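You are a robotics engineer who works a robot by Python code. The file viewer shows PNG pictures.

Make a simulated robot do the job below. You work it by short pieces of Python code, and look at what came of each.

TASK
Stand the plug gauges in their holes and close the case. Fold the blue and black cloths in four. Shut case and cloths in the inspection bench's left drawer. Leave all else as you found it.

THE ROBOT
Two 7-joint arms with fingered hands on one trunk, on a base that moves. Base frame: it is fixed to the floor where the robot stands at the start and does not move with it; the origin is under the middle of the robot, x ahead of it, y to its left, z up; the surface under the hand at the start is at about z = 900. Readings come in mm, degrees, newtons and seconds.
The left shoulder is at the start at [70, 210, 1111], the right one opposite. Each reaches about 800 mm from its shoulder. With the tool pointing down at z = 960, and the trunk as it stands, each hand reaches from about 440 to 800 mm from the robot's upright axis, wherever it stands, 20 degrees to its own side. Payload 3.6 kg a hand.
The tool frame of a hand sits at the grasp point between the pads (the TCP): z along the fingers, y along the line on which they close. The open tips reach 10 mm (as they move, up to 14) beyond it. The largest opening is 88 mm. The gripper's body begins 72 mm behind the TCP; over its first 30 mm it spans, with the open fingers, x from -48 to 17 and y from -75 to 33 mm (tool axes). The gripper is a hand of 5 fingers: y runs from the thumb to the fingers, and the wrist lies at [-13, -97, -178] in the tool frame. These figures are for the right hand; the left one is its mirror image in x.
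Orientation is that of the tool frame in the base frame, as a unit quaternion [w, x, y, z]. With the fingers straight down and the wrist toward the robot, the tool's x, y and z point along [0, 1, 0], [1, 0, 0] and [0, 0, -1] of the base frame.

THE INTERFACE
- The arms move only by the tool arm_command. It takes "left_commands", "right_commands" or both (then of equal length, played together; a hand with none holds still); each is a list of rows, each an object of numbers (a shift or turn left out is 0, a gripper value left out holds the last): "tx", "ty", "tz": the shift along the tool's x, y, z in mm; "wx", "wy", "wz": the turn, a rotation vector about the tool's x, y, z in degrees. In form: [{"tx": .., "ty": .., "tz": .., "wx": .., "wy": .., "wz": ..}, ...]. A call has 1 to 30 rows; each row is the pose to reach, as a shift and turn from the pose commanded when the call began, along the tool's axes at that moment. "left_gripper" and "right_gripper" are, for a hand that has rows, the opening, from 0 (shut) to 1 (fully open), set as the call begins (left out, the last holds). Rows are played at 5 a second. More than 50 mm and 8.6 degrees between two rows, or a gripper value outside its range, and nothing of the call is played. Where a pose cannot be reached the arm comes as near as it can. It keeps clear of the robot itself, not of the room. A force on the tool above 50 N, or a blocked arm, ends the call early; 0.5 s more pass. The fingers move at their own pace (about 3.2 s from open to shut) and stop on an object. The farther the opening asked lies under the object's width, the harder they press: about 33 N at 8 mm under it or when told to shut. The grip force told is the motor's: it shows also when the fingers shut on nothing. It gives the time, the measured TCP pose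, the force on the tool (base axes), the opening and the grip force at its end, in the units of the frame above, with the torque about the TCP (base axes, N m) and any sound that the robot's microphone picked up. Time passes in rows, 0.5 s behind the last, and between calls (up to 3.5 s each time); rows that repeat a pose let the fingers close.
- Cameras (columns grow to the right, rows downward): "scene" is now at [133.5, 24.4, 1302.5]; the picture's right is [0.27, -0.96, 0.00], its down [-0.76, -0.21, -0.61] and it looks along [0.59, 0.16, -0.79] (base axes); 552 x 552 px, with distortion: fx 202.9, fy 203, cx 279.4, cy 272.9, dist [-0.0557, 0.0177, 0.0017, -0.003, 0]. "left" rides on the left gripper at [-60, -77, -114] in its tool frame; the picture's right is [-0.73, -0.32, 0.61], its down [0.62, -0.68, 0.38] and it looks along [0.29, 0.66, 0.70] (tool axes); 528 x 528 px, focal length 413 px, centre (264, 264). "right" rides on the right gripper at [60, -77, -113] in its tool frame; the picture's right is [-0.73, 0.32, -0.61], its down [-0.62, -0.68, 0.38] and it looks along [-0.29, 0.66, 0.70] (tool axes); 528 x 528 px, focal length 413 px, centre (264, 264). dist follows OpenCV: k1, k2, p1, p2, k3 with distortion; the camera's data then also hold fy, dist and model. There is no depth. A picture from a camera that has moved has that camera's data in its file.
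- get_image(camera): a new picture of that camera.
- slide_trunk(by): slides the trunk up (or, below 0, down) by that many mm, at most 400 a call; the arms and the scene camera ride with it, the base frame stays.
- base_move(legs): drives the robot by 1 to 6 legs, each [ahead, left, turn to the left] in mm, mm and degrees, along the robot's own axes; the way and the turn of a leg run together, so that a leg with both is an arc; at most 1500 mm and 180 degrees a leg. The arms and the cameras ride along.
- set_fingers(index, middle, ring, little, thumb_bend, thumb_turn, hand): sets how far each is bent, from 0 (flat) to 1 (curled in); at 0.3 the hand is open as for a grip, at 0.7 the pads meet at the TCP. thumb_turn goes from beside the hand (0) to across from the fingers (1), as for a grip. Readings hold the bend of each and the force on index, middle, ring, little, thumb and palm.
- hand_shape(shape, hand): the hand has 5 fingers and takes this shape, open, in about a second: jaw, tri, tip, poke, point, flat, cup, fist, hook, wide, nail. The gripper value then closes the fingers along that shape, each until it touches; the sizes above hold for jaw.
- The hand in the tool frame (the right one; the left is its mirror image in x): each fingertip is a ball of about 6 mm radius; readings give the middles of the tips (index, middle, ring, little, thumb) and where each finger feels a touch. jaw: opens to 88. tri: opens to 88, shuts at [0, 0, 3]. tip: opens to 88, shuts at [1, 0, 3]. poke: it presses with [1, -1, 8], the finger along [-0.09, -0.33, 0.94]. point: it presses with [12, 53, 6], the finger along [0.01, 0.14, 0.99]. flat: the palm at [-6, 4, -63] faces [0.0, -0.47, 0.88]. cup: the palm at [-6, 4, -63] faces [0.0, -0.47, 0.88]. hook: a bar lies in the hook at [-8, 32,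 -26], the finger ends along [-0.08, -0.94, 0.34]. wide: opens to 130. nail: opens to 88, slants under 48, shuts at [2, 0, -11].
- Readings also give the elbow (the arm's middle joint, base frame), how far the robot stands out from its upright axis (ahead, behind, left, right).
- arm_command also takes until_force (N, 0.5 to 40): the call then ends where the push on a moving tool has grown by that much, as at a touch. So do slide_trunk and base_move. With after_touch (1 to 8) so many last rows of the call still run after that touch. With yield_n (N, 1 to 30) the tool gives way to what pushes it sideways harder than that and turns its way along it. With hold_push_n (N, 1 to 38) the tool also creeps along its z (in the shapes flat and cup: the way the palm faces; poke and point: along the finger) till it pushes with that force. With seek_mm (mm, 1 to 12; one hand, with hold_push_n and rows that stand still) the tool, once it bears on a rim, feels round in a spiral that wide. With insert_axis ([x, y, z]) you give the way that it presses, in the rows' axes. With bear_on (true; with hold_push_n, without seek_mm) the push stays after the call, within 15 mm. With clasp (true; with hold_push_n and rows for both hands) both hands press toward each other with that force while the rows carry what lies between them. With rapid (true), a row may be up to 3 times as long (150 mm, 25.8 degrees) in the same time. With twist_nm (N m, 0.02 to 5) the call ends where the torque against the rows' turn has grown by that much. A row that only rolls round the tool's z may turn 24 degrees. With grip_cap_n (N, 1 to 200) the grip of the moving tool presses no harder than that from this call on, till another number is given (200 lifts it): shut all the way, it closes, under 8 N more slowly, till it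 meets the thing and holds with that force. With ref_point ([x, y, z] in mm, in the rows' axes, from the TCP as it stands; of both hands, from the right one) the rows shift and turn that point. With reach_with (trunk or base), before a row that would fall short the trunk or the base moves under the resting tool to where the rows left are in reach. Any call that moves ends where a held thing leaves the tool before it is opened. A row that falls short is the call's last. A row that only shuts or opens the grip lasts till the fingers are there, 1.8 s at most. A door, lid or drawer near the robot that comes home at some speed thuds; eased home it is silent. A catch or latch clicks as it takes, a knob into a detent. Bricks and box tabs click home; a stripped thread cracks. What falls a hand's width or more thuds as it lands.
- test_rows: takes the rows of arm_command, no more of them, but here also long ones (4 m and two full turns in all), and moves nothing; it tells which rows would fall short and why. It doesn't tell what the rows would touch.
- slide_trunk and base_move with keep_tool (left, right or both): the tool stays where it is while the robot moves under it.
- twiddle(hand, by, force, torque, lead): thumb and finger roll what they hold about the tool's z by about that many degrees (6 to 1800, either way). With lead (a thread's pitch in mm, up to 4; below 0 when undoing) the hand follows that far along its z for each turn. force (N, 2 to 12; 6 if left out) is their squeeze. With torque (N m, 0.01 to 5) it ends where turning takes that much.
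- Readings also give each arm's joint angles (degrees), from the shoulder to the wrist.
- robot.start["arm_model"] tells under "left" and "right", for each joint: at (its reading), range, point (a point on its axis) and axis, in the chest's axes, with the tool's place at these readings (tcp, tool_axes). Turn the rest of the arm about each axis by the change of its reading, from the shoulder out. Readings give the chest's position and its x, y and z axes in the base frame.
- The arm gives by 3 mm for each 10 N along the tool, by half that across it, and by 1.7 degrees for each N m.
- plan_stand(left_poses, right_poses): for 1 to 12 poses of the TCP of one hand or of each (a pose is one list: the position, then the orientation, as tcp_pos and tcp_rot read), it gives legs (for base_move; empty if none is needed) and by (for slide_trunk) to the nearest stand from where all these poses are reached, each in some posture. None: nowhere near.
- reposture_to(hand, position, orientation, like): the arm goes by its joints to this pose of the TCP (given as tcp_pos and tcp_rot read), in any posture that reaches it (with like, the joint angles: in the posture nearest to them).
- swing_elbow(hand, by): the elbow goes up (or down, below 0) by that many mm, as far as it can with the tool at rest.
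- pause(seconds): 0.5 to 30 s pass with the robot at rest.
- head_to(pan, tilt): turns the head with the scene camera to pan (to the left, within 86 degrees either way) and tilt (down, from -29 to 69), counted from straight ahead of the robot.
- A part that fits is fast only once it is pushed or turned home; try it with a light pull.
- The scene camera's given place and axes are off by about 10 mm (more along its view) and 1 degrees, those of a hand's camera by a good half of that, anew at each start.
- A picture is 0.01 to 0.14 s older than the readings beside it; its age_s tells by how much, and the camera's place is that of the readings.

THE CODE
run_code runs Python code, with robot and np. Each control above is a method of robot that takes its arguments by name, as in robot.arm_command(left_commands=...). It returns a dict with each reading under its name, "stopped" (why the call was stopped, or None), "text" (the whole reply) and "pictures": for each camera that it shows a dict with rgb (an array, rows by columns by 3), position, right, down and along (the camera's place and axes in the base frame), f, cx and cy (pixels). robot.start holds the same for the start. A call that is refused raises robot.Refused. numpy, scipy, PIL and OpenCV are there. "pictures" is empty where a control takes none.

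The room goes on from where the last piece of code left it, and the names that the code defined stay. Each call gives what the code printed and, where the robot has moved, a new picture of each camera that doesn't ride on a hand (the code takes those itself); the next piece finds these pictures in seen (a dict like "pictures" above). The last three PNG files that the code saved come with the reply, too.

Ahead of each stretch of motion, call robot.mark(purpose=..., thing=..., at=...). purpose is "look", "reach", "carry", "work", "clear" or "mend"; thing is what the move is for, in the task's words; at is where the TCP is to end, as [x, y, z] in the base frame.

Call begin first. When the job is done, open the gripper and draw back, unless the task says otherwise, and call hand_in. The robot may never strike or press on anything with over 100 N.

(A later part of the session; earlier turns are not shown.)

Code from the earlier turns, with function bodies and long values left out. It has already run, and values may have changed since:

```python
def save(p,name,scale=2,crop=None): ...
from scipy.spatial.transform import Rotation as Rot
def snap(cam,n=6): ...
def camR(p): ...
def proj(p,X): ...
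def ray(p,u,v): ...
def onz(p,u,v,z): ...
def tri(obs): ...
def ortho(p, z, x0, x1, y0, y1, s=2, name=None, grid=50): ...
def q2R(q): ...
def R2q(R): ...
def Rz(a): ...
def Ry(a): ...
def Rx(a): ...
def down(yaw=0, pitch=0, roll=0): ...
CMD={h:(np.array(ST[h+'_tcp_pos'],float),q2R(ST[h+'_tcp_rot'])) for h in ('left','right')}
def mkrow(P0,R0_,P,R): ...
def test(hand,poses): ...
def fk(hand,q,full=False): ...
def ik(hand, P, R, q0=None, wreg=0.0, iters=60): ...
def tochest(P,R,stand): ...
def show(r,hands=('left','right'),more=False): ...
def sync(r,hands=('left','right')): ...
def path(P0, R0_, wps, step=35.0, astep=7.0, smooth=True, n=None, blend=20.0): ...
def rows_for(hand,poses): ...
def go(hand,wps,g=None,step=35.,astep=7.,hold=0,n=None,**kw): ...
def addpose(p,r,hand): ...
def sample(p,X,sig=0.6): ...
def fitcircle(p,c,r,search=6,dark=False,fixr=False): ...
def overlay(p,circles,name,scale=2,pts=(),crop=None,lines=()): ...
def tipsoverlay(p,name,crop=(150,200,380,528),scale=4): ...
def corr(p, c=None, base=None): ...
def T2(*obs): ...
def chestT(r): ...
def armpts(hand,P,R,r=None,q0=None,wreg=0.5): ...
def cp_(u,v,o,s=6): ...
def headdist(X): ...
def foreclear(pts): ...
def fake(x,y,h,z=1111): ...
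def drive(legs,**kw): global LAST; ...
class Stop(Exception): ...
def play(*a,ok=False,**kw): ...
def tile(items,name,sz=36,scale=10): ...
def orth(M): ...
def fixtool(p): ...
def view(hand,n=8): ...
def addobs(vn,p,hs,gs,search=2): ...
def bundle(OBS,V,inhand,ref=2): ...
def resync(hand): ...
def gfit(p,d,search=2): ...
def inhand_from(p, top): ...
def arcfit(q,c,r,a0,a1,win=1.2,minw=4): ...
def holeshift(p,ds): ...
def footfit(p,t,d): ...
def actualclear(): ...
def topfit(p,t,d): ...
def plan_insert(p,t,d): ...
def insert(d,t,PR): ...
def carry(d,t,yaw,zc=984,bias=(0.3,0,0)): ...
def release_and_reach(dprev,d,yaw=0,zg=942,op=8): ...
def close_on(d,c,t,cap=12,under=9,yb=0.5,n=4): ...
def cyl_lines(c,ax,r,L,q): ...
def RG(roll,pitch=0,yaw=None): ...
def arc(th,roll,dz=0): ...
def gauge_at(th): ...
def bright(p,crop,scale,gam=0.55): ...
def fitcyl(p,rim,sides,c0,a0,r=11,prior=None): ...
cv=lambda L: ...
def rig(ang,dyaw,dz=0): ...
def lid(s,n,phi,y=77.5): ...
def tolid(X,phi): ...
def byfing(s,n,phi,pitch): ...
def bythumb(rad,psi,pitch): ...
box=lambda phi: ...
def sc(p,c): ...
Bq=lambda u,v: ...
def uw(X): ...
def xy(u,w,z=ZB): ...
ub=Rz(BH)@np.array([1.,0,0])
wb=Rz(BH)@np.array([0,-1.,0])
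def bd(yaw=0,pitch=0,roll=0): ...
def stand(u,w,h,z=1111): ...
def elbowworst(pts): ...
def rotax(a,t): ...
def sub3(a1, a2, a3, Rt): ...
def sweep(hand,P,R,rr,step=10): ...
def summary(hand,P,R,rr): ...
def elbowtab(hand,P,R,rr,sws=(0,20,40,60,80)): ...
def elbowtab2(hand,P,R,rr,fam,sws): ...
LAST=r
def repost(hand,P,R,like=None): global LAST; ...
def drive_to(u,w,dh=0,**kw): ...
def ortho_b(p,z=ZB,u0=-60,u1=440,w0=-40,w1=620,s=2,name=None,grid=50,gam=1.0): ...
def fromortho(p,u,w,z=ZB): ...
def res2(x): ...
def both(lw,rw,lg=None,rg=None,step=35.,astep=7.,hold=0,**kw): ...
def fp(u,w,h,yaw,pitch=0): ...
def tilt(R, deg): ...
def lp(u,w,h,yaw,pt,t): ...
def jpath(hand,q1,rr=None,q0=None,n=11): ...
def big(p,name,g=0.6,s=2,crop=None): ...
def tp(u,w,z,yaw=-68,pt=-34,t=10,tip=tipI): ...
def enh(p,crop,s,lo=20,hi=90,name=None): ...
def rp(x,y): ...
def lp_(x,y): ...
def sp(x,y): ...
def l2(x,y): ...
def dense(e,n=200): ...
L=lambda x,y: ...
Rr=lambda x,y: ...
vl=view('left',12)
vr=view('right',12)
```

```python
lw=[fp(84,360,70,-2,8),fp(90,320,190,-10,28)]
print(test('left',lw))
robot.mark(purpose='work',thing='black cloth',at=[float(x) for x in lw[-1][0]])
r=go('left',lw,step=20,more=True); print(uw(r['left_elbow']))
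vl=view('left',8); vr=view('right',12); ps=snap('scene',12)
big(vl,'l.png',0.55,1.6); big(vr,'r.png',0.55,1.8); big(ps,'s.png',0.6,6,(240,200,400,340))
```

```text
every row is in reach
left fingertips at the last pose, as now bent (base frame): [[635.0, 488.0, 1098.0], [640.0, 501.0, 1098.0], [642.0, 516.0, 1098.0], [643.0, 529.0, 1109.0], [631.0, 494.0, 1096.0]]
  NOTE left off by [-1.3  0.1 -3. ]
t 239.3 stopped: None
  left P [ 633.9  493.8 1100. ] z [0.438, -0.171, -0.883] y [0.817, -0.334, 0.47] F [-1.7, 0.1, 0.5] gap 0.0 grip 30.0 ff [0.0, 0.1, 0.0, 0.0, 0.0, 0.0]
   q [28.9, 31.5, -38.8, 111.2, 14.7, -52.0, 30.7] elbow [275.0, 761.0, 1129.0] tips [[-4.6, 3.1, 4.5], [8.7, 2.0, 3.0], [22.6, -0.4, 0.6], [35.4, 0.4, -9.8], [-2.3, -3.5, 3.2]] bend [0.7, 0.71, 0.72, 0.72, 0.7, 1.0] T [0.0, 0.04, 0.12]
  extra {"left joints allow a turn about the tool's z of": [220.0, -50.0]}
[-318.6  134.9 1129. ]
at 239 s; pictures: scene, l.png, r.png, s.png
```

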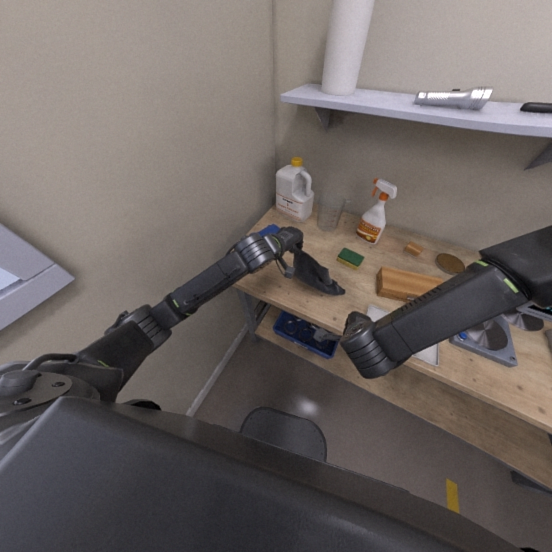

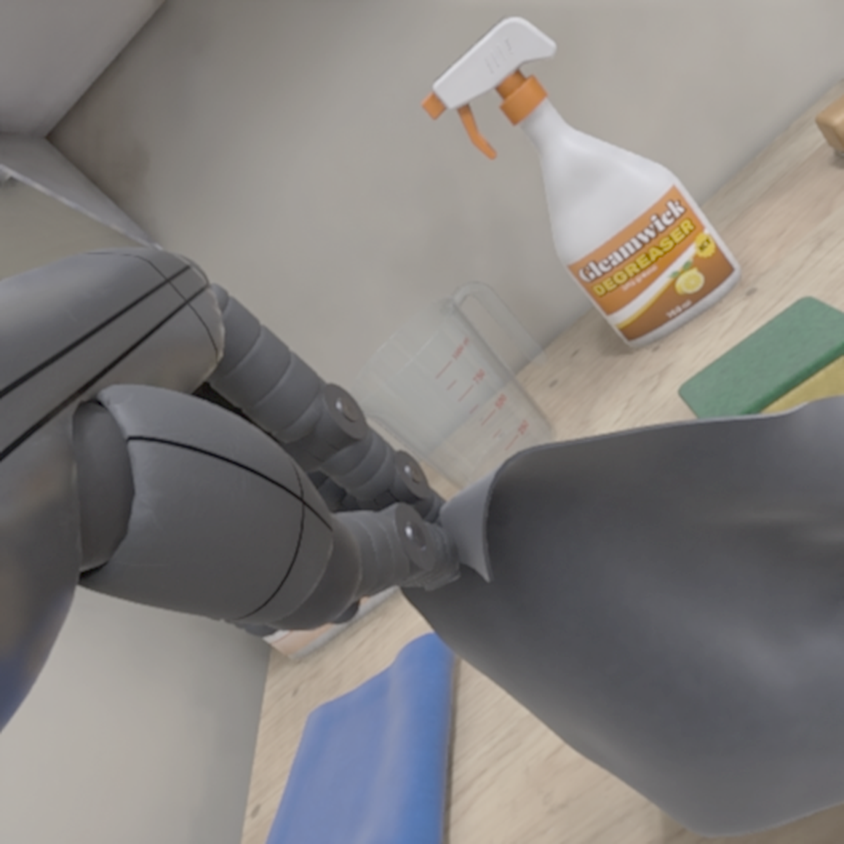

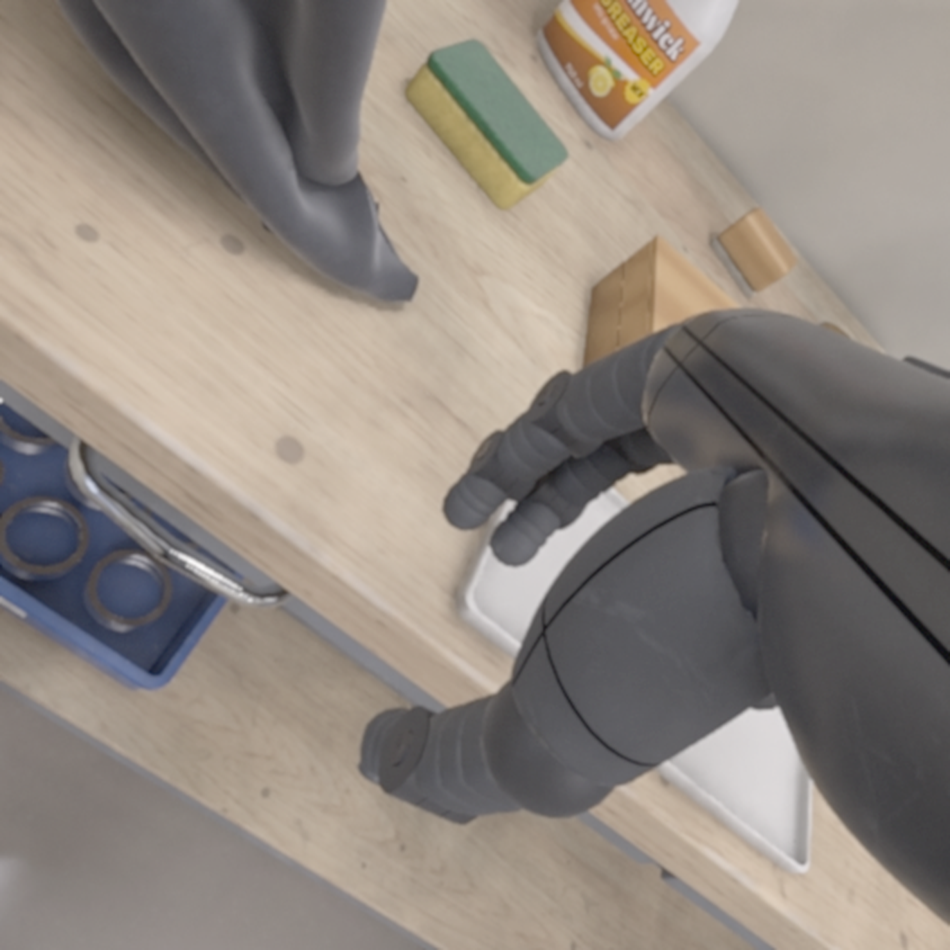

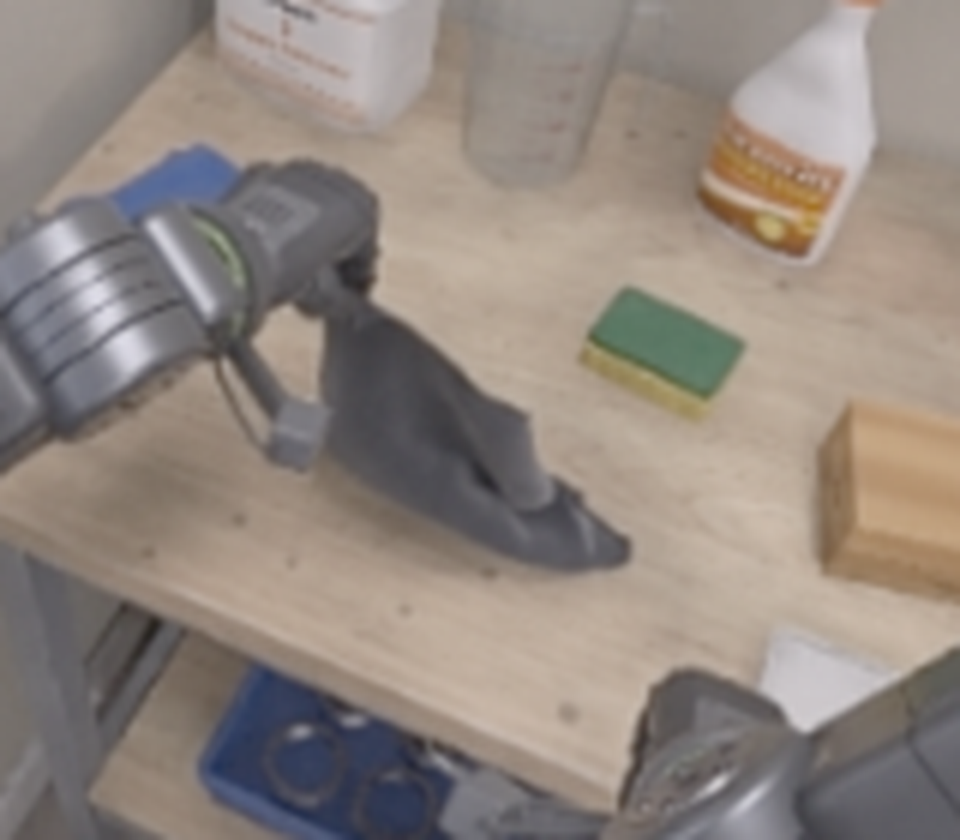

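```python
lw=[fp(100,360,300,-14,42),fp(105,400,410,-16,52)]
print(test('left',lw))
for P in lw: print(elbowtab('left',*P,LAST,(0,20,40,60)))
robot.mark(purpose='work',thing='black cloth',at=[float(x) for x in lw[-1][0]])
r=go('left',lw,step=24,more=True,hold=3); print(uw(r['left_elbow']))
vl=view('left',8); vr=view('right',12); ps=snap('scene',12)
big(vl,'l.png',0.55,1.6); big(vr,'r.png',0.55,1.8); big(ps,'s.png',0.6,5,(230,130,420,340))
```

```text
every row is in reach
left fingertips at the last pose, as now bent (base frame): [[634.0, 405.0, 1319.0], [639.0, 418.0, 1319.0], [642.0, 432.0, 1318.0], [641.0, 448.0, 1326.0], [630.0, 410.0, 1315.0]]
 sw0:m 19 w 306 sw20:m 25 w 224 sw40:m 27 w 151 sw60:m 27 w  97
 sw0:m 14 w 322 sw20:m 22 w 239 sw40:m 25 w 166 sw60:m 25 w 112
  NOTE left off by [-1.1 -0.4 -2.9]
t 242.6 stopped: None
  left P [ 631.9  411.9 1320.1] z [0.698, -0.369, -0.614] y [0.542, -0.289, 0.789] F [-3.5, 0.4, 0.9] gap 0.0 grip 29.9 ff [0.0, 0.0, 0.1, 0.0, 0.0, 0.0]
   q [44.2, 20.4, -36.0, 120.1, 11.1, -56.3, 31.7] elbow [345.0, 706.0, 1162.0] tips [[-5.8, 10.6, 5.6], [9.3, -9.5, -3.0], [22.6, -0.4, 0.6], [35.4, 0.4, -9.8], [-6.0, 2.8, 0.1]] bend [0.6, 0.76, 0.72, 0.72, 0.75, 1.0] T [0.1, 0.15, 0.23]
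  extra {'left_mean force': [-3.38, 0.45, 1.62], 'right_mean force': [0.76, -0.78, 0.06], "left joints allow a turn about the tool's z of": [300.0, -50.0]}
[-238.6  173.8 1162. ]
at 248 s; pictures: scene, l.png, r.png, s.png
```

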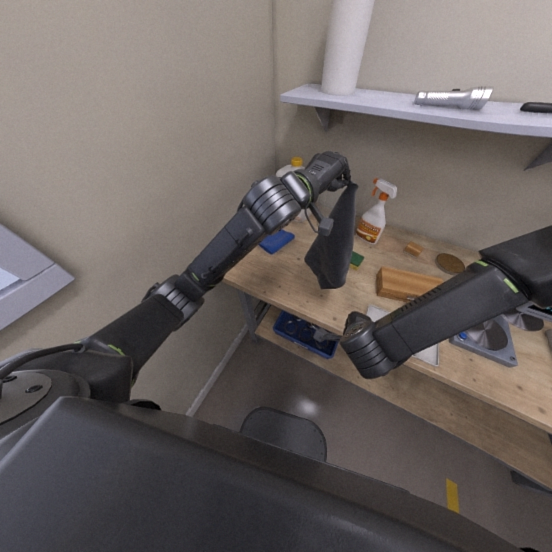

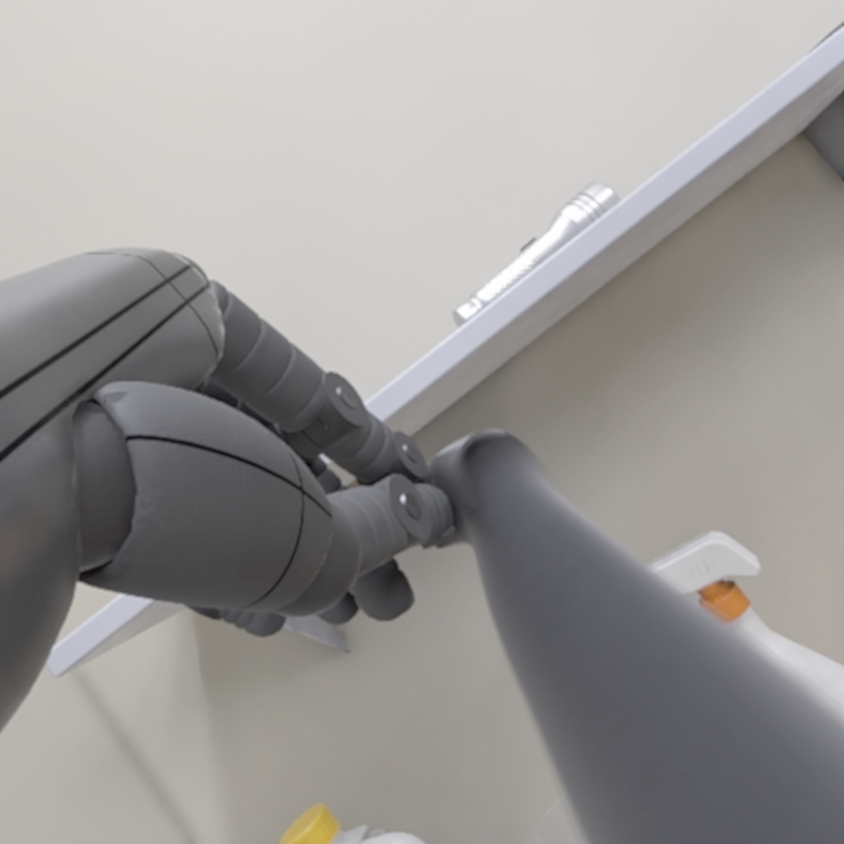

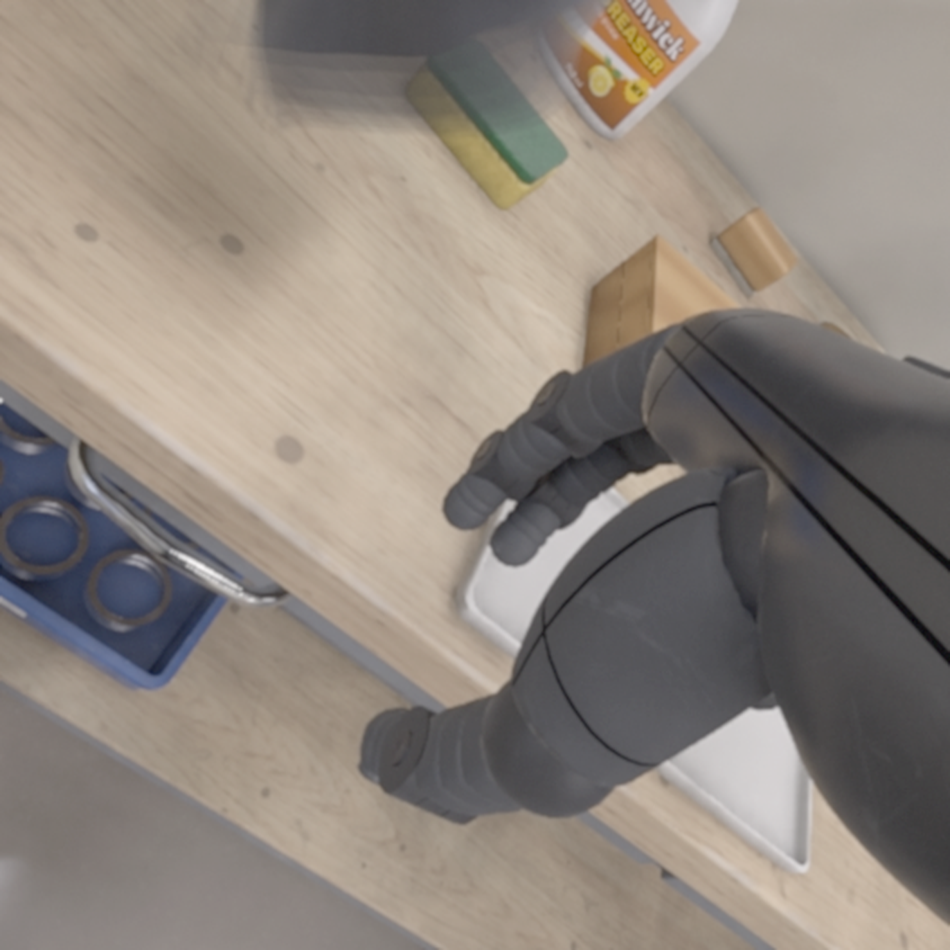

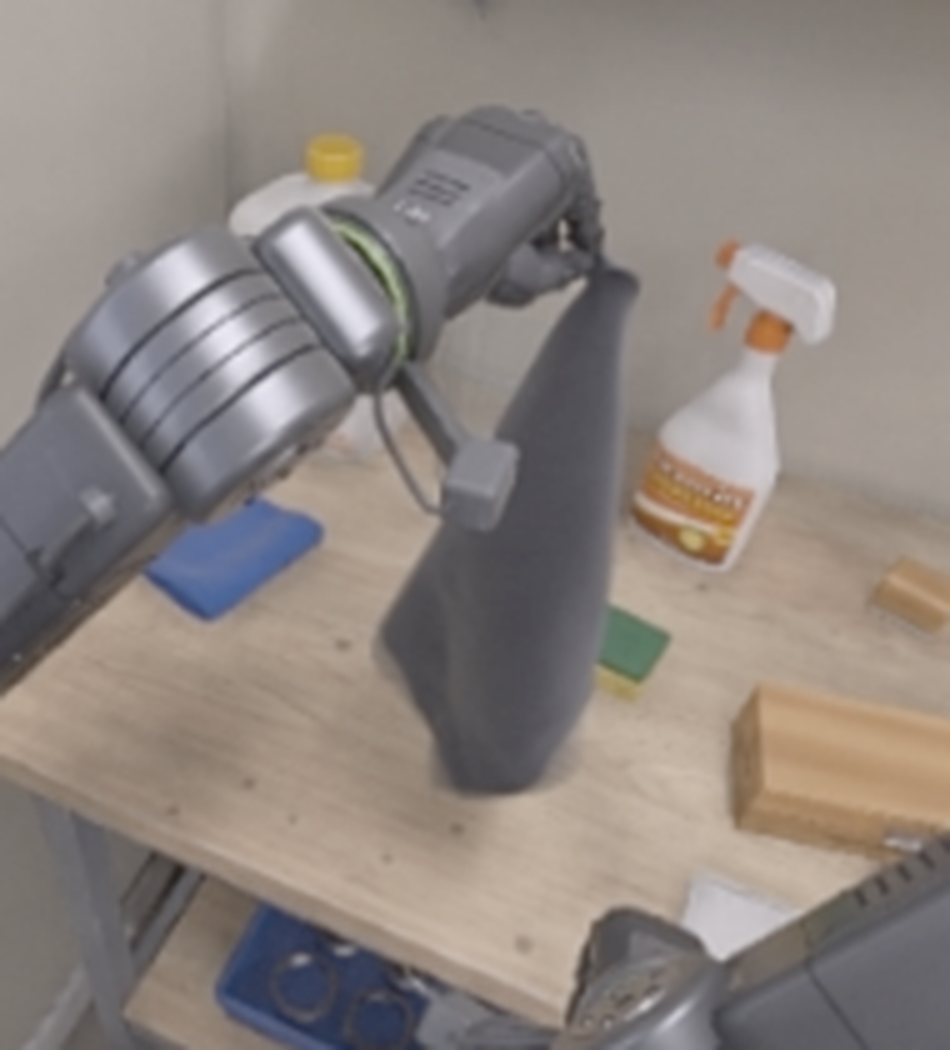

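```python
rr_=robot.get_image(camera='left'); print({k:v for k,v in rr_.items() if k not in('pictures',)})
vl=view('left',4); vr=view('right',4); ps=snap('scene',8)
big(vl,'l.png',0.55,1.6); big(vr,'r.png',0.55,2.5,(0,0,400,200)); enh(ps,(290,165,375,300),9,15,110,'s.png')
```

```text
{'stopped': None, 'text': 'taken', 'taken': ''}
at 249 s; pictures: l.png, r.png, s.png
```

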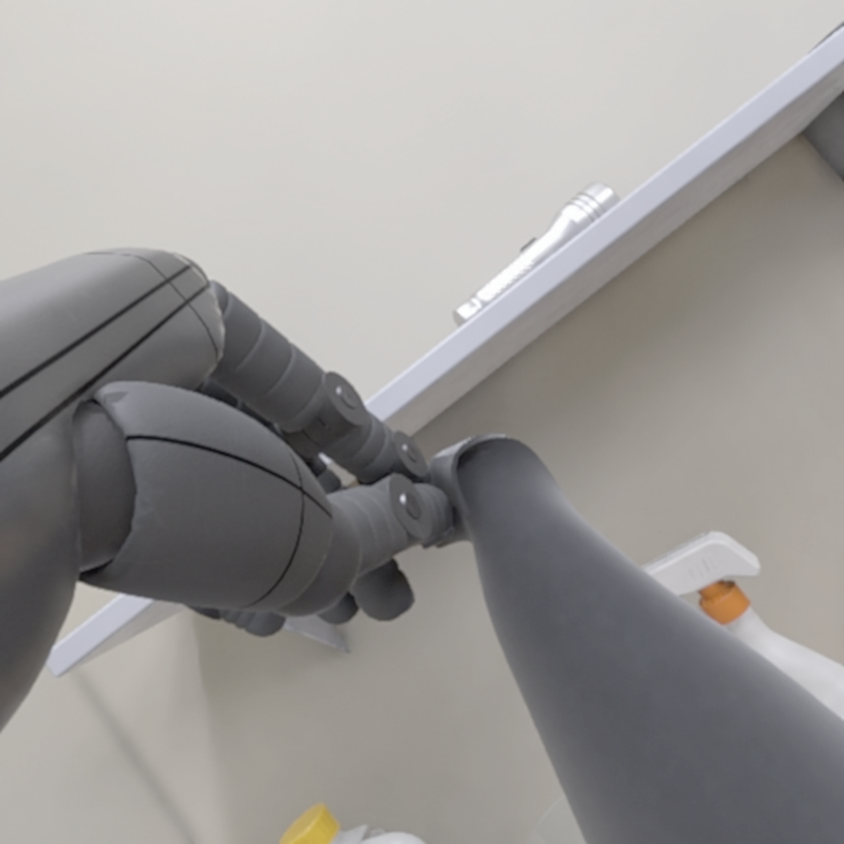

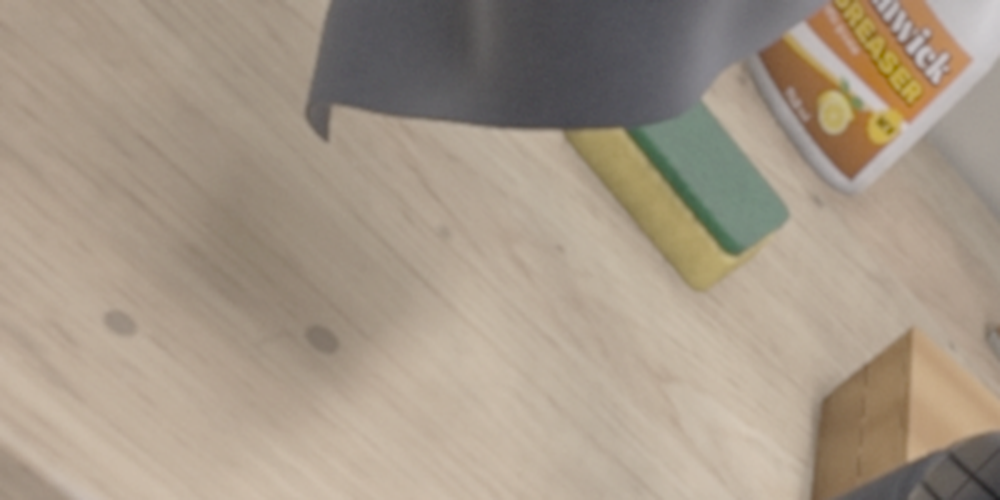

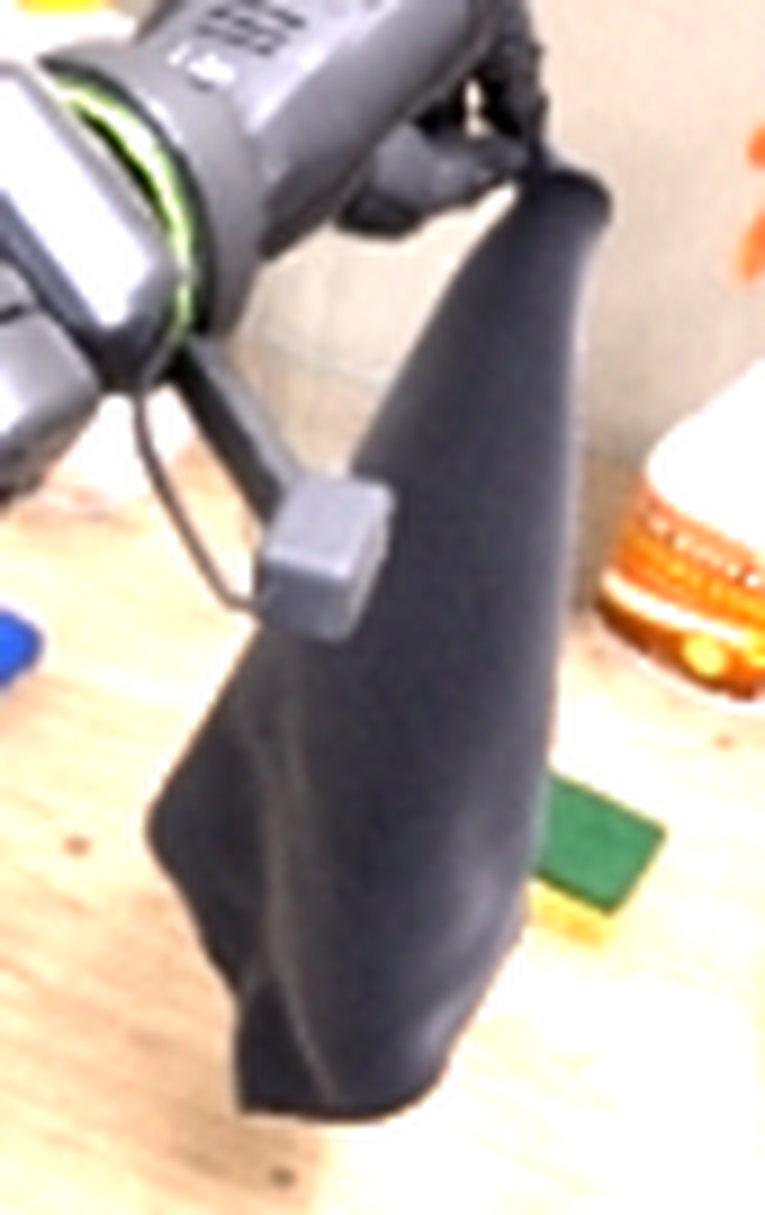

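```python
cs=corr(ps); cr=corr(vr)
X,e=tri([(cs,290+242/9,165+1112/9),(cr,327/2.5,140/2.5)]); print('low corner',uw(X),e)
print(LAST['right_joint angles'])
def hs(yaw,pitch=90,roll=90):  # pitched hand, rolled about its own z
    return bd(yaw,pitch)@Rot.from_rotvec([0,0,np.radians(roll)]).as_matrix()
for name,P,R in (('p45',xy(150,590,1080),bd(75,45)),('hs',xy(150,590,1080),hs(75,80,80)),('hs2',xy(150,590,1080),hs(45,80,80))):
    print(name,np.round(R,2).T.tolist())
    for sw,q,mg,e in sweep('right',P,R,LAST,20): print('   ',sw,np.round(q).astype(int).tolist(),round(mg),np.round(uw(e)))
```

```text
low corner [ 58.  410.5 985.8] [2.2425639392797803, 2.2425639392796293]
[104.7, 15.2, -139.6, 134.1, -141.0, 76.9, -33.3]
p45 [[-0.89, 0.46, 0.0], [0.32, 0.63, 0.71], [0.32, 0.63, -0.71]]
    10 [26, 15, 9, 74, -92, 78, 104] 3 [-179.  770. 1103.]
    10 [26, 15, 9, 74, 88, -78, -76] 3 [-179.  770. 1103.]
    30 [26, 27, -7, 74, -75, 66, 103] 15 [-177.  822. 1120.]
    30 [26, 27, -7, 74, 105, -66, -77] 15 [-177.  822. 1120.]
    50 [30, 38, -25, 74, -57, 55, 97] 26 [-168.  865. 1152.]
    50 [30, 38, -25, 74, 123, -55, -83] 26 [-168.  865. 1152.]
    70 [39, 47, -48, 74, -34, 46, 86] 35 [-152.  894. 1194.]
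    70 [39, 47, -48, 74, 146, -46, -94] 18 [-152.  894. 1194.]
    90 [56, 53, -77, 74, -6, 42, 69] 39 [-130.  907. 1243.]
    110 [75, 52, -108, 74, 23, 44, 52] 37 [-107.  900. 1291.]
    110 [75, 52, -108, 74, -157, -44, -128] 7 [-107.  900. 1291.]
    130 [90, 46, -136, 74, 48, 51, 38] 11 [ -83.  876. 1334.]
    130 [90, 46, -136, 74, -132, -51, -142] 11 [ -83.  876. 1334.]
hs [[-0.08, 0.23, 0.97], [0.89, -0.42, 0.17], [0.45, 0.88, -0.17]]
    -30 [17, -17, 37, 93, 61, -64, -6] 6 [-257.  627. 1077.]
    -10 [10, -5, 22, 93, 71, -51, 1] 18 [-274.  690. 1058.]
    10 [6, 9, 8, 93, 80, -36, 7] 32 [-278.  759. 1058.]
    30 [6, 23, -6, 93, -89, 21, -171] 1 [-267.  824. 1077.]
    30 [6, 23, -6, 93, 91, -21, 9] 46 [-267.  824. 1077.]
    50 [10, 37, -23, 93, -58, 7, 172] 0 [-243.  877. 1112.]
    50 [10, 37, -23, 93, 122, -7, -8] 42 [-243.  877. 1112.]
    70 [21, 49, -44, 93, 71, 10, 55] 51 [-210.  913. 1159.]
    70 [21, 49, -44, 93, -109, -10, -125] 47 [-210.  913. 1159.]
    90 [41, 56, -74, 93, 92, 25, 48] 51 [-170.  927. 1213.]
    90 [41, 56, -74, 93, -88, -25, -132] 40 [-170.  927. 1213.]
    110 [66, 56, -109, 93, 102, 40, 51] 38 [-129.  917. 1266.]
    110 [66, 56, -109, 93, -78, -40, -129] 38 [-129.  917. 1266.]
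    130 [85, 48, -139, 93, 112, 54, 57] 8 [ -91.  885. 1314.]
    130 [85, 48, -139, 93, -68, -54, -123] 8 [ -91.  885. 1314.]
hs2 [[0.05, 0.24, 0.97], [0.56, -0.81, 0.17], [0.83, 0.53, -0.17]]
    -30 [2, -23, 19, 104, -138, 22, -168] 0 [-332.  606. 1070.]
    -30 [2, -23, 19, 104, 42, -22, 12] 0 [-332.  606. 1070.]
    -10 [-1, -8, 6, 104, 9, -14, 60] 15 [-333.  678. 1051.]
    10 [-1, 8, -7, 104, 145, 19, -63] 19 [-316.  752. 1051.]
    10 [-1, 8, -7, 104, -35, -18, 117] 31 [-316.  752. 1051.]
    30 [3, 23, -21, 104, 130, 30, -33] 34 [-284.  817. 1070.]
    30 [3, 23, -21, 104, -50, -30, 147] 25 [-284.  817. 1070.]
    50 [12, 36, -39, 104, 128, 42, -16] 36 [-241.  866. 1106.]
    50 [12, 36, -39, 104, -52, -42, 164] 8 [-241.  866. 1106.]
    70 [27, 46, -62, 104, 131, 55, -2] 26 [-190.  894. 1156.]
    90 [50, 50, -91, 104, 137, 66, 10] 15 [-140.  896. 1211.]
    90 [50, 50, -91, 104, -43, -66, -170] 2 [-140.  896. 1211.]
    110 [72, 45, -120, 104, 144, 77, 23] 4 [ -95.  872. 1267.]
    110 [72, 45, -120, 104, -36, -77, -157] 4 [ -95.  872. 1267.]
at 249 s; pictures: none, as the robot has not moved
```

```python
def pick(hand,P,R,sw,f=lambda q:q[5]<0 and (q[4]+q[6])>-100,rr=None):
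    o=[x for x in sweep(hand,P,R,rr or LAST,10) if x[0]==sw and f(x[1])]
    return max(o,key=lambda x:x[2])
for P,R,sw in ((xy(110,600,1090),hs(60,75,60),20),(xy(100,600,1090),bd(55,50),30)):
    x=pick('right',P,R,sw); print(np.round(x[1]),x[2]); jpath('right',x[1])
```

```text
[ -6.  15.  -0. 106.  84. -13. -11.] 37.71572194902171
0.0 tcp [ -74.  538. 1029.] z [-0.  0. -1.] wrist [-170.  551. 1207.] elbow [ -45.  721. 1410.]
0.1 tcp [-187.  490. 1010.] z [-0.4  0.2 -0.9] wrist [-190.  509. 1212.] elbow [ -40.  715. 1358.]
0.2 tcp [-292.  431. 1053.] z [-0.7  0.5 -0.5] wrist [-200.  476. 1228.] elbow [ -44.  712. 1306.]
0.3 tcp [-351.  372. 1146.] z [-0.7  0.7 -0. ] wrist [-196.  455. 1248.] elbow [ -57.  712. 1255.]
0.4 tcp [-338.  325. 1260.] z [-0.4  0.8  0.4] wrist [-175.  446. 1264.] elbow [ -78.  716. 1209.]
0.5 tcp [-255.  304. 1350.] z [0.1 0.8 0.6] wrist [-142.  452. 1270.] elbow [-106.  723. 1166.]
0.6 tcp [-130.  317. 1384.] z [0.5 0.7 0.5] wrist [-102.  475. 1260.] elbow [-141.  733. 1128.]
0.7 tcp [  -6.  361. 1351.] z [0.8 0.6 0.2] wrist [ -64.  514. 1231.] elbow [-182.  746. 1098.]
0.8 tcp [  82.  428. 1269.] z [ 0.8  0.6 -0.1] wrist [ -37.  570. 1187.] elbow [-228.  761. 1075.]
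0.9 tcp [ 118.  509. 1172.] z [ 0.7  0.6 -0.3] wrist [ -31.  641. 1133.] elbow [-279.  778. 1061.]
1.0 tcp [ 110.  600. 1090.] z [ 0.7  0.7 -0.3] wrist [ -51.  723. 1079.] elbow [-333.  796. 1057.]
[  2.  25.   1. 104.  93. -42. -63.] 38.8215989261235
0.0 tcp [ -74.  538. 1029.] z [-0.  0. -1.] wrist [-170.  551. 1207.] elbow [ -45.  721. 1410.]
0.1 tcp [-188.  487. 1014.] z [-0.5  0.2 -0.9] wrist [-184.  511. 1216.] elbow [ -40.  720. 1362.]
0.2 tcp [-286.  420. 1067.] z [-0.7  0.5 -0.5] wrist [-186.  480. 1233.] elbow [ -43.  722. 1314.]
0.3 tcp [-325.  353. 1172.] z [-0.7  0.7  0.1] wrist [-174.  462. 1254.] elbow [ -53.  728. 1269.]
0.4 tcp [-281.  306. 1288.] z [-0.3  0.8  0.6] wrist [-147.  458. 1270.] elbow [ -69.  737. 1226.]
0.5 tcp [-169.  296. 1363.] z [0.2 0.7 0.7] wrist [-110.  471. 1277.] elbow [ -92.  748. 1186.]
0.6 tcp [ -32.  326. 1368.] z [0.7 0.5 0.6] wrist [ -68.  500. 1269.] elbow [-121.  763. 1152.]
0.7 tcp [  79.  386. 1307.] z [0.9 0.3 0.2] wrist [ -29.  547. 1247.] elbow [-155.  779. 1123.]
0.8 tcp [ 133.  457. 1216.] z [ 0.9  0.2 -0.3] wrist [  -2.  609. 1212.] elbow [-194.  798. 1100.]
0.9 tcp [ 133.  529. 1134.] z [ 0.8  0.3 -0.6] wrist [   8.  685. 1171.] elbow [-237.  819. 1085.]
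1.0 tcp [ 100.  600. 1090.] z [ 0.6  0.5 -0.6] wrist [  -4.  770. 1130.] elbow [-283.  840. 1079.]
at 249 s; pictures: none, as the robot has not moved
```

```python
def oh(yaw,el=0,roll=90):
    # sideways hand, index edge down for roll=90; tool z at bench heading yaw, pointing down by el
    return bd(yaw,90-el)@Rot.from_rotvec([0,0,np.radians(-roll)]).as_matrix()
def track(hand,poses,every=3):
    q=np.array(LAST[hand+'_joint angles'],float)
    for i,(P,R) in enumerate(poses):
        q,e,mg,pts=armpts(hand,P,R,None,q)
        if i%every==0 or i==len(poses)-1: print(i,np.round(uw(P)),np.round(q).astype(int).tolist(),'err',np.round(e,1),'m',round(mg),'elb',np.round(uw(pts[3])),'wr',np.round(uw(pts[5])))
print(np.round(oh(45),2).T)
rw=[(xy(60,600,1080),oh(10,55,35)),(xy(140,560,1160),oh(38,10,85))]
ps_=path(*CMD['right'],rw,35,7.5); print(len(ps_)); track('right',ps_,2)
print(test('right',ps_))
for sw,q,mg,e in sweep('right',*rw[-1],LAST,20): print('   ',sw,np.round(q).astype(int).tolist(),round(mg),np.round(uw(e)))
```

```text
[[-0.   0.  -1. ]
 [-0.5  0.8  0. ]
 [ 0.8  0.5 -0. ]]
20
0 [ -62.  541. 1031.] [105, 16, -141, 134, -145, 77, -36] err 0.0 m 4 elb [ -45.  727. 1412.] wr [-165.  558. 1205.]
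2 [ -28.  557. 1045.] [101, 29, -139, 135, -162, 80, -54] err 0.0 m 1 elb [ -50.  793. 1386.] wr [-153.  590. 1201.]
4 [   5.  574. 1058.] [106, 33, -139, 133, -162, 73, -69] err 30.1 m 2 elb [ -60.  816. 1407.] wr [-121.  600. 1220.]
6 [  39.  590. 1072.] [41, 62, -64, 130, -162, 52, -134] err 37.9 m 2 elb [-178.  949. 1239.] wr [ -74.  676. 1224.]
8 [  65.  597. 1085.] [6, 50, -26, 127, -163, 37, -170] err 9.3 m 1 elb [-255.  931. 1150.] wr [ -75.  703. 1189.]
10 [  80.  590. 1100.] [18, 59, -39, 123, -163, 24, -170] err 16.6 m 1 elb [-223.  954. 1198.] wr [ -53.  716. 1191.]
12 [  94.  583. 1114.] [40, 66, -61, 118, -163, 11, -170] err 27.7 m 1 elb [-190.  962. 1249.] wr [ -24.  726. 1201.]
14 [ 108.  576. 1128.] [67, 67, -89, 112, -163, -2, -170] err 42.4 m 1 elb [-159.  957. 1299.] wr [  10.  733. 1218.]
16 [ 123.  569. 1143.] [90, 62, -111, 105, -163, -14, -170] err 60.3 m 1 elb [-133.  940. 1345.] wr [  47.  734. 1240.]
18 [ 137.  562. 1157.] [103, 55, -125, 96, -163, -25, -170] err 81.0 m 1 elb [-110.  914. 1384.] wr [  84.  730. 1266.]
19 [ 140.  560. 1160.] [105, 53, -127, 94, -163, -28, -170] err 86.0 m 1 elb [-106.  907. 1391.] wr [  93.  728. 1272.]
right hand would fall short: row 4, 5, 6, 7, 8, 9, 10, 11, 12, 13, 14, 15, 16, 17, 18, 19, 20 (row 4: joint 3, 5 at its end (1 is at the shoulder); short by 10.0 mm and 4.0 degrees; another posture of the arm reaches the last pose; with reach_with the robot looks for a place from which the rows are in reach)
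right fingertips at the last pose, as now bent (base frame): [[623.0, 276.0, 1156.0], [625.0, 275.0, 1171.0], [597.0, 223.0, 1189.0], [595.0, 220.0, 1199.0], [646.0, 223.0, 1158.0]]
    10 [20, 13, 7, 96, -94, 75, 41] 6 [-208.  764. 1085.]
    10 [20, 13, 7, 96, 86, -75, -139] 6 [-208.  764. 1085.]
    30 [20, 27, -6, 96, -80, 59, 40] 22 [-203.  831. 1107.]
    30 [20, 27, -6, 96, 100, -59, -140] 22 [-203.  831. 1107.]
    50 [24, 41, -23, 96, -64, 45, 34] 36 [-189.  886. 1150.]
    50 [24, 41, -23, 96, 116, -45, -146] 26 [-189.  886. 1150.]
    70 [36, 54, -45, 96, -39, 33, 19] 48 [-169.  922. 1207.]
    70 [36, 54, -45, 96, 141, -33, -161] 11 [-169.  922. 1207.]
    90 [60, 60, -79, 96, -1, 28, -10] 48 [-145.  936. 1272.]
    110 [88, 58, -118, 96, 37, 33, -39] 29 [-119.  925. 1336.]
    110 [88, 58, -118, 96, -143, -33, 141] 21 [-119.  925. 1336.]
    130 [107, 49, -146, 96, 63, 44, -55] 1 [ -95.  891. 1393.]
    130 [107, 49, -146, 96, -117, -44, 125] 1 [ -95.  891. 1393.]
    150 [-65, 145, 15, 96, 80, 59, -61] 1 [ -75.  838. 1436.]
    150 [-65, 145, 15, 96, -100, -59, 119] 1 [ -75.  838. 1436.]
at 249 s; pictures: scene
```

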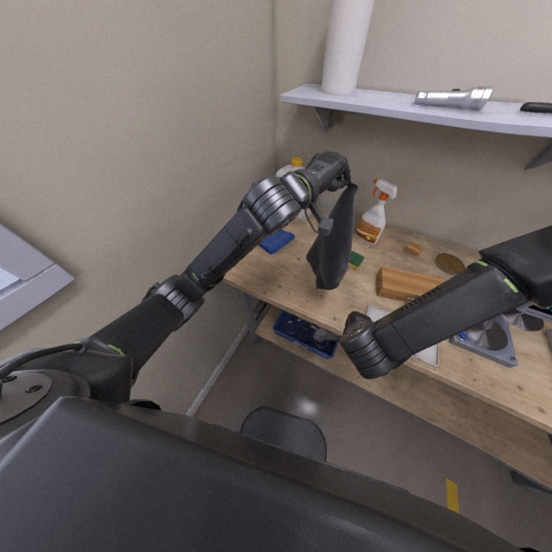

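```python
def nh(head,el=0,roll=90): return oh(head,el,-roll)
print(np.round(nh(90,0),2).T, np.round(nh(90,90),2).T)
rw=[(xy(70,575,1060),nh(92,55)),(xy(180,565,1085),nh(95,12))]
ps_=path(*CMD['right'],rw,35,7.5); print(len(ps_)); track('right',ps_,2)
print(test('right',ps_))
for sw,q,mg,e in sweep('right',*rw[-1],LAST,20): print('   ',sw,np.round(q).astype(int).tolist(),round(mg),np.round(uw(e)))
```

```text
[[-0.   0.   1. ]
 [ 1.  -0.2  0. ]
 [ 0.2  1.  -0. ]] [[ 0.2  1.   0. ]
 [ 1.  -0.2  0. ]
 [ 0.   0.  -1. ]]
12
0 [ -56.  541. 1031.] [102, 24, -137, 133, -146, 76, -40] err 0.0 m 5 elb [ -46.  768. 1392.] wr [-152.  566. 1208.]
2 [   2.  556. 1044.] [82, 52, -113, 129, -157, 63, -63] err 0.0 m 7 elb [-100.  899. 1315.] wr [ -93.  626. 1210.]
4 [  59.  572. 1058.] [63, 62, -88, 119, -152, 42, -78] err 0.0 m 12 elb [-147.  940. 1277.] wr [ -34.  681. 1201.]
6 [  99.  572. 1067.] [49, 61, -71, 108, -137, 25, -92] err 0.0 m 27 elb [-163.  941. 1247.] wr [  10.  715. 1180.]
8 [ 136.  569. 1075.] [71, 58, -103, 95, -104, -4, -108] err 0.0 m 44 elb [-127.  924. 1290.] wr [  50.  736. 1152.]
10 [ 172.  566. 1083.] [76, 50, -115, 79, -122, -27, -76] err 0.0 m 32 elb [ -99.  889. 1291.] wr [  90.  748. 1118.]
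11 [ 180.  565. 1085.] [74, 48, -113, 75, -124, -31, -71] err 0.0 m 34 elb [ -96.  882. 1283.] wr [  99.  749. 1110.]
every row is in reach
right fingertips at the last pose, as now bent (base frame): [[699.0, 237.0, 1092.0], [698.0, 233.0, 1078.0], [658.0, 186.0, 1075.0], [656.0, 179.0, 1068.0], [642.0, 241.0, 1086.0]]
    -30 [32, -9, 39, 75, 53, -80, 0] 1 [-177.  653. 1108.]
    -10 [26, 1, 22, 75, 67, -70, 6] 11 [-190.  703. 1092.]
    10 [23, 12, 6, 75, -99, 58, -170] 2 [-193.  758. 1092.]
    10 [23, 12, 6, 75, 81, -58, 10] 23 [-193.  758. 1092.]
    30 [24, 24, -10, 75, -83, 45, -170] 2 [-187.  810. 1108.]
    30 [24, 24, -10, 75, 97, -45, 10] 36 [-187.  810. 1108.]
    50 [28, 35, -29, 75, 117, -33, 4] 47 [-173.  853. 1139.]
    70 [38, 44, -51, 75, -32, 24, 167] 5 [-152.  882. 1181.]
    70 [38, 44, -51, 75, 148, -24, -13] 16 [-152.  882. 1181.]
    90 [54, 49, -79, 75, 13, 22, 136] 36 [-127.  893. 1228.]
    110 [72, 49, -109, 75, 51, 29, 111] 38 [-100.  885. 1276.]
    110 [72, 49, -109, 75, -129, -29, -69] 35 [-100.  885. 1276.]
    130 [86, 42, -135, 75, 75, 40, 101] 12 [ -76.  859. 1317.]
    130 [86, 42, -135, 75, -105, -40, -79] 12 [ -76.  859. 1317.]
at 249 s; pictures: scene
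```

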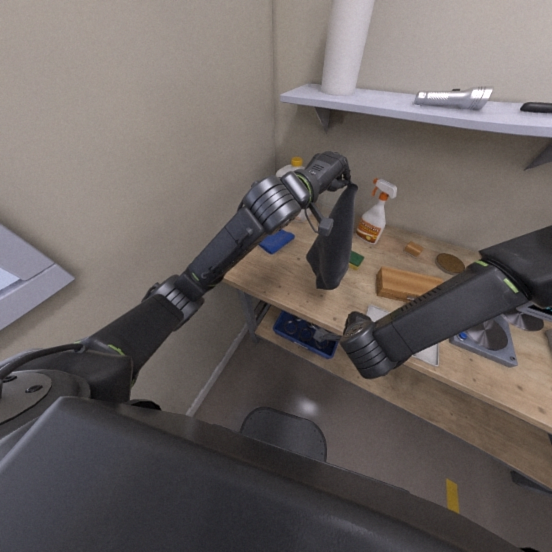

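```python
robot.mark(purpose='reach',thing='black cloth',at=[float(x) for x in xy(170,440,1085)])
r=play(right=ps_,more=True); print(uw(r['right_elbow']), r['left_fingertips'])
vr=view('right',6); ps=snap('scene',6)
big(vr,'r.png',0.55,2); enh(ps,(290,165,400,320),7,15,140,'s.png')
```

```text
t 252.8 stopped: None
  right P [ 670.8  235.3 1085.7] z [0.123, 0.97, -0.21] y [0.992, -0.125, 0.002] F [-2.3, 2.5, 2.4] gap 43.8 grip 0.1 ff [0.0, 0.0, 0.1, 0.1, 0.0, 0.0]
   q [62.8, 50.5, -93.6, 75.7, -145.8, -24.2, -59.2] elbow [312.0, -23.0, 1254.0] tips [[6.5, 28.0, 4.0], [-8.1, 28.2, 2.2], [-20.9, -6.3, -47.1], [-30.2, -7.1, -51.6], [0.5, -28.8, 2.4]] bend [0.5, 0.5, 0.95, 0.96, 0.5, 1.0] T [-0.3, 0.31, -0.49]
  extra {"right joints allow a turn about the tool's z of": [50.0, -50.0]}
[-116.8  893.3 1254. ] [[-5.8, 10.6, 5.6], [9.3, -9.5, -3.0], [22.6, -0.4, 0.6], [35.4, 0.4, -9.8], [-6.0, 2.8, 0.1]]
at 254 s; pictures: scene, r.png, s.png
```

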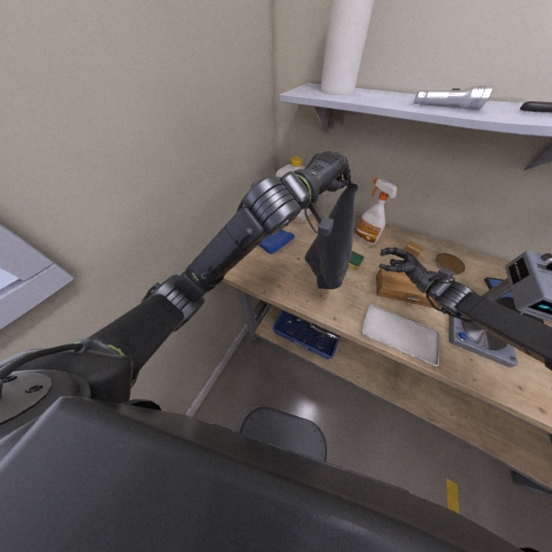

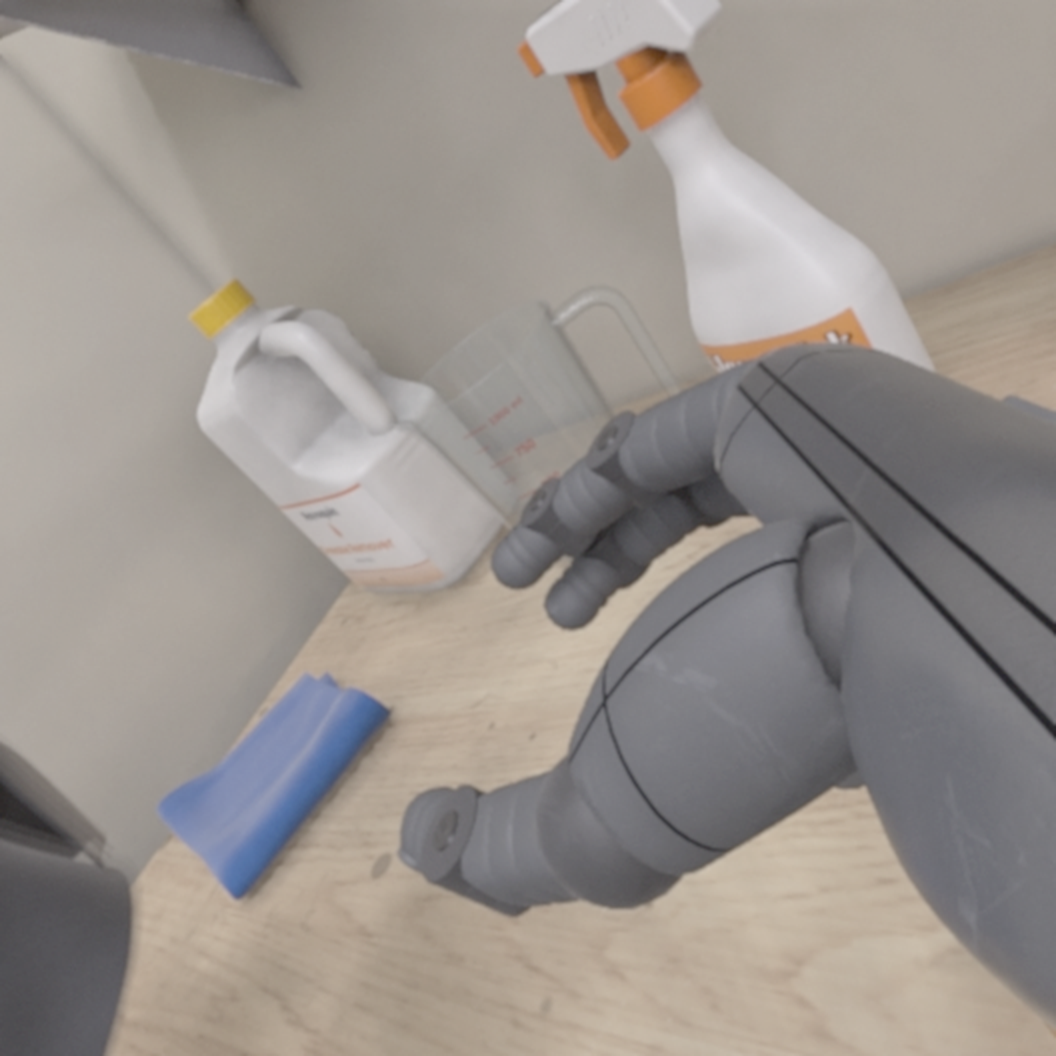

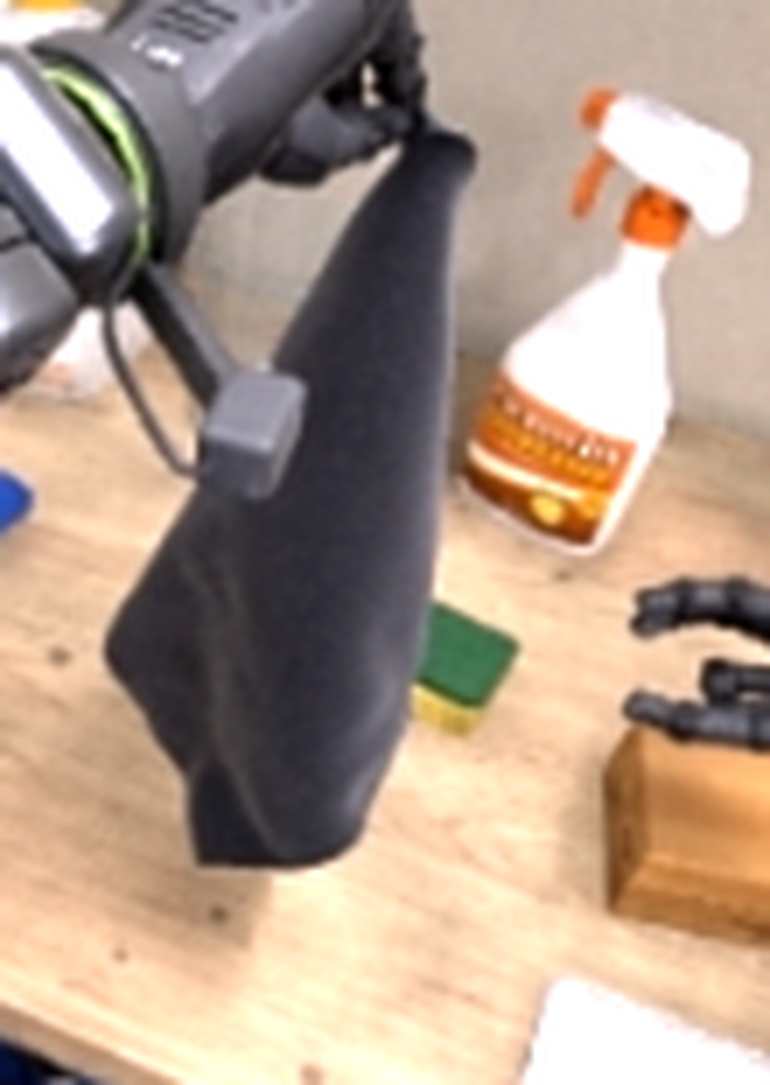

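```python
vr=view('right',3); cr=corr(vr); cs=corr(ps)
enh(vr,(0,350,110,528),6,5,90,'r.png')
print(uw(cr['position']))
for px in ((52,425),(65,445),(0,372),(55,527)):
    d=ray(cr,*px); o=np.array(cr['position'])
    print(px,[np.round(uw(o+(wv-uw(o)[1])/(d@wb)*d)).tolist() for wv in (460,420,380,340)])
for px in ((290+105/7,165+650/7),(290+415/7,165+690/7),(290+360/7,165+840/7),(290+475/7,165+160/7)):
    d=ray(cs,*px); o=np.array(cs['position'])
    print(px,[np.round(uw(o+(uv-uw(o)[0])/(d@ub)*d)).tolist() for uv in (50,90,130,170)])
```

```text
[ 107.1  677.2 1168.1]
(52, 425) [[134.0, 460.0, 1094.0], [139.0, 420.0, 1080.0], [144.0, 380.0, 1066.0], [149.0, 340.0, 1053.0]]
(65, 445) [[130.0, 460.0, 1083.0], [134.0, 420.0, 1067.0], [139.0, 380.0, 1051.0], [143.0, 340.0, 1036.0]]
(0, 372) [[140.0, 460.0, 1128.0], [146.0, 420.0, 1120.0], [152.0, 380.0, 1113.0], [158.0, 340.0, 1106.0]]
(55, 527) [[102.0, 460.0, 1064.0], [100.0, 420.0, 1044.0], [99.0, 380.0, 1025.0], [98.0, 340.0, 1006.0]]
(305.0, 257.8571428571429) [[50.0, 357.0, 1114.0], [90.0, 345.0, 1070.0], [130.0, 333.0, 1025.0], [170.0, 321.0, 980.0]]
(349.2857142857143, 263.57142857142856) [[50.0, 475.0, 1151.0], [90.0, 476.0, 1110.0], [130.0, 476.0, 1069.0], [170.0, 477.0, 1028.0]]
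(341.42857142857144, 285.0) [[50.0, 477.0, 1057.0], [90.0, 478.0, 1006.0], [130.0, 478.0, 956.0], [170.0, 479.0, 905.0]]
(357.8571428571429, 187.85714285714286) [[50.0, 440.0, 1346.0], [90.0, 437.0, 1326.0], [130.0, 434.0, 1305.0], [170.0, 431.0, 1285.0]]
at 254 s; pictures: r.png
```

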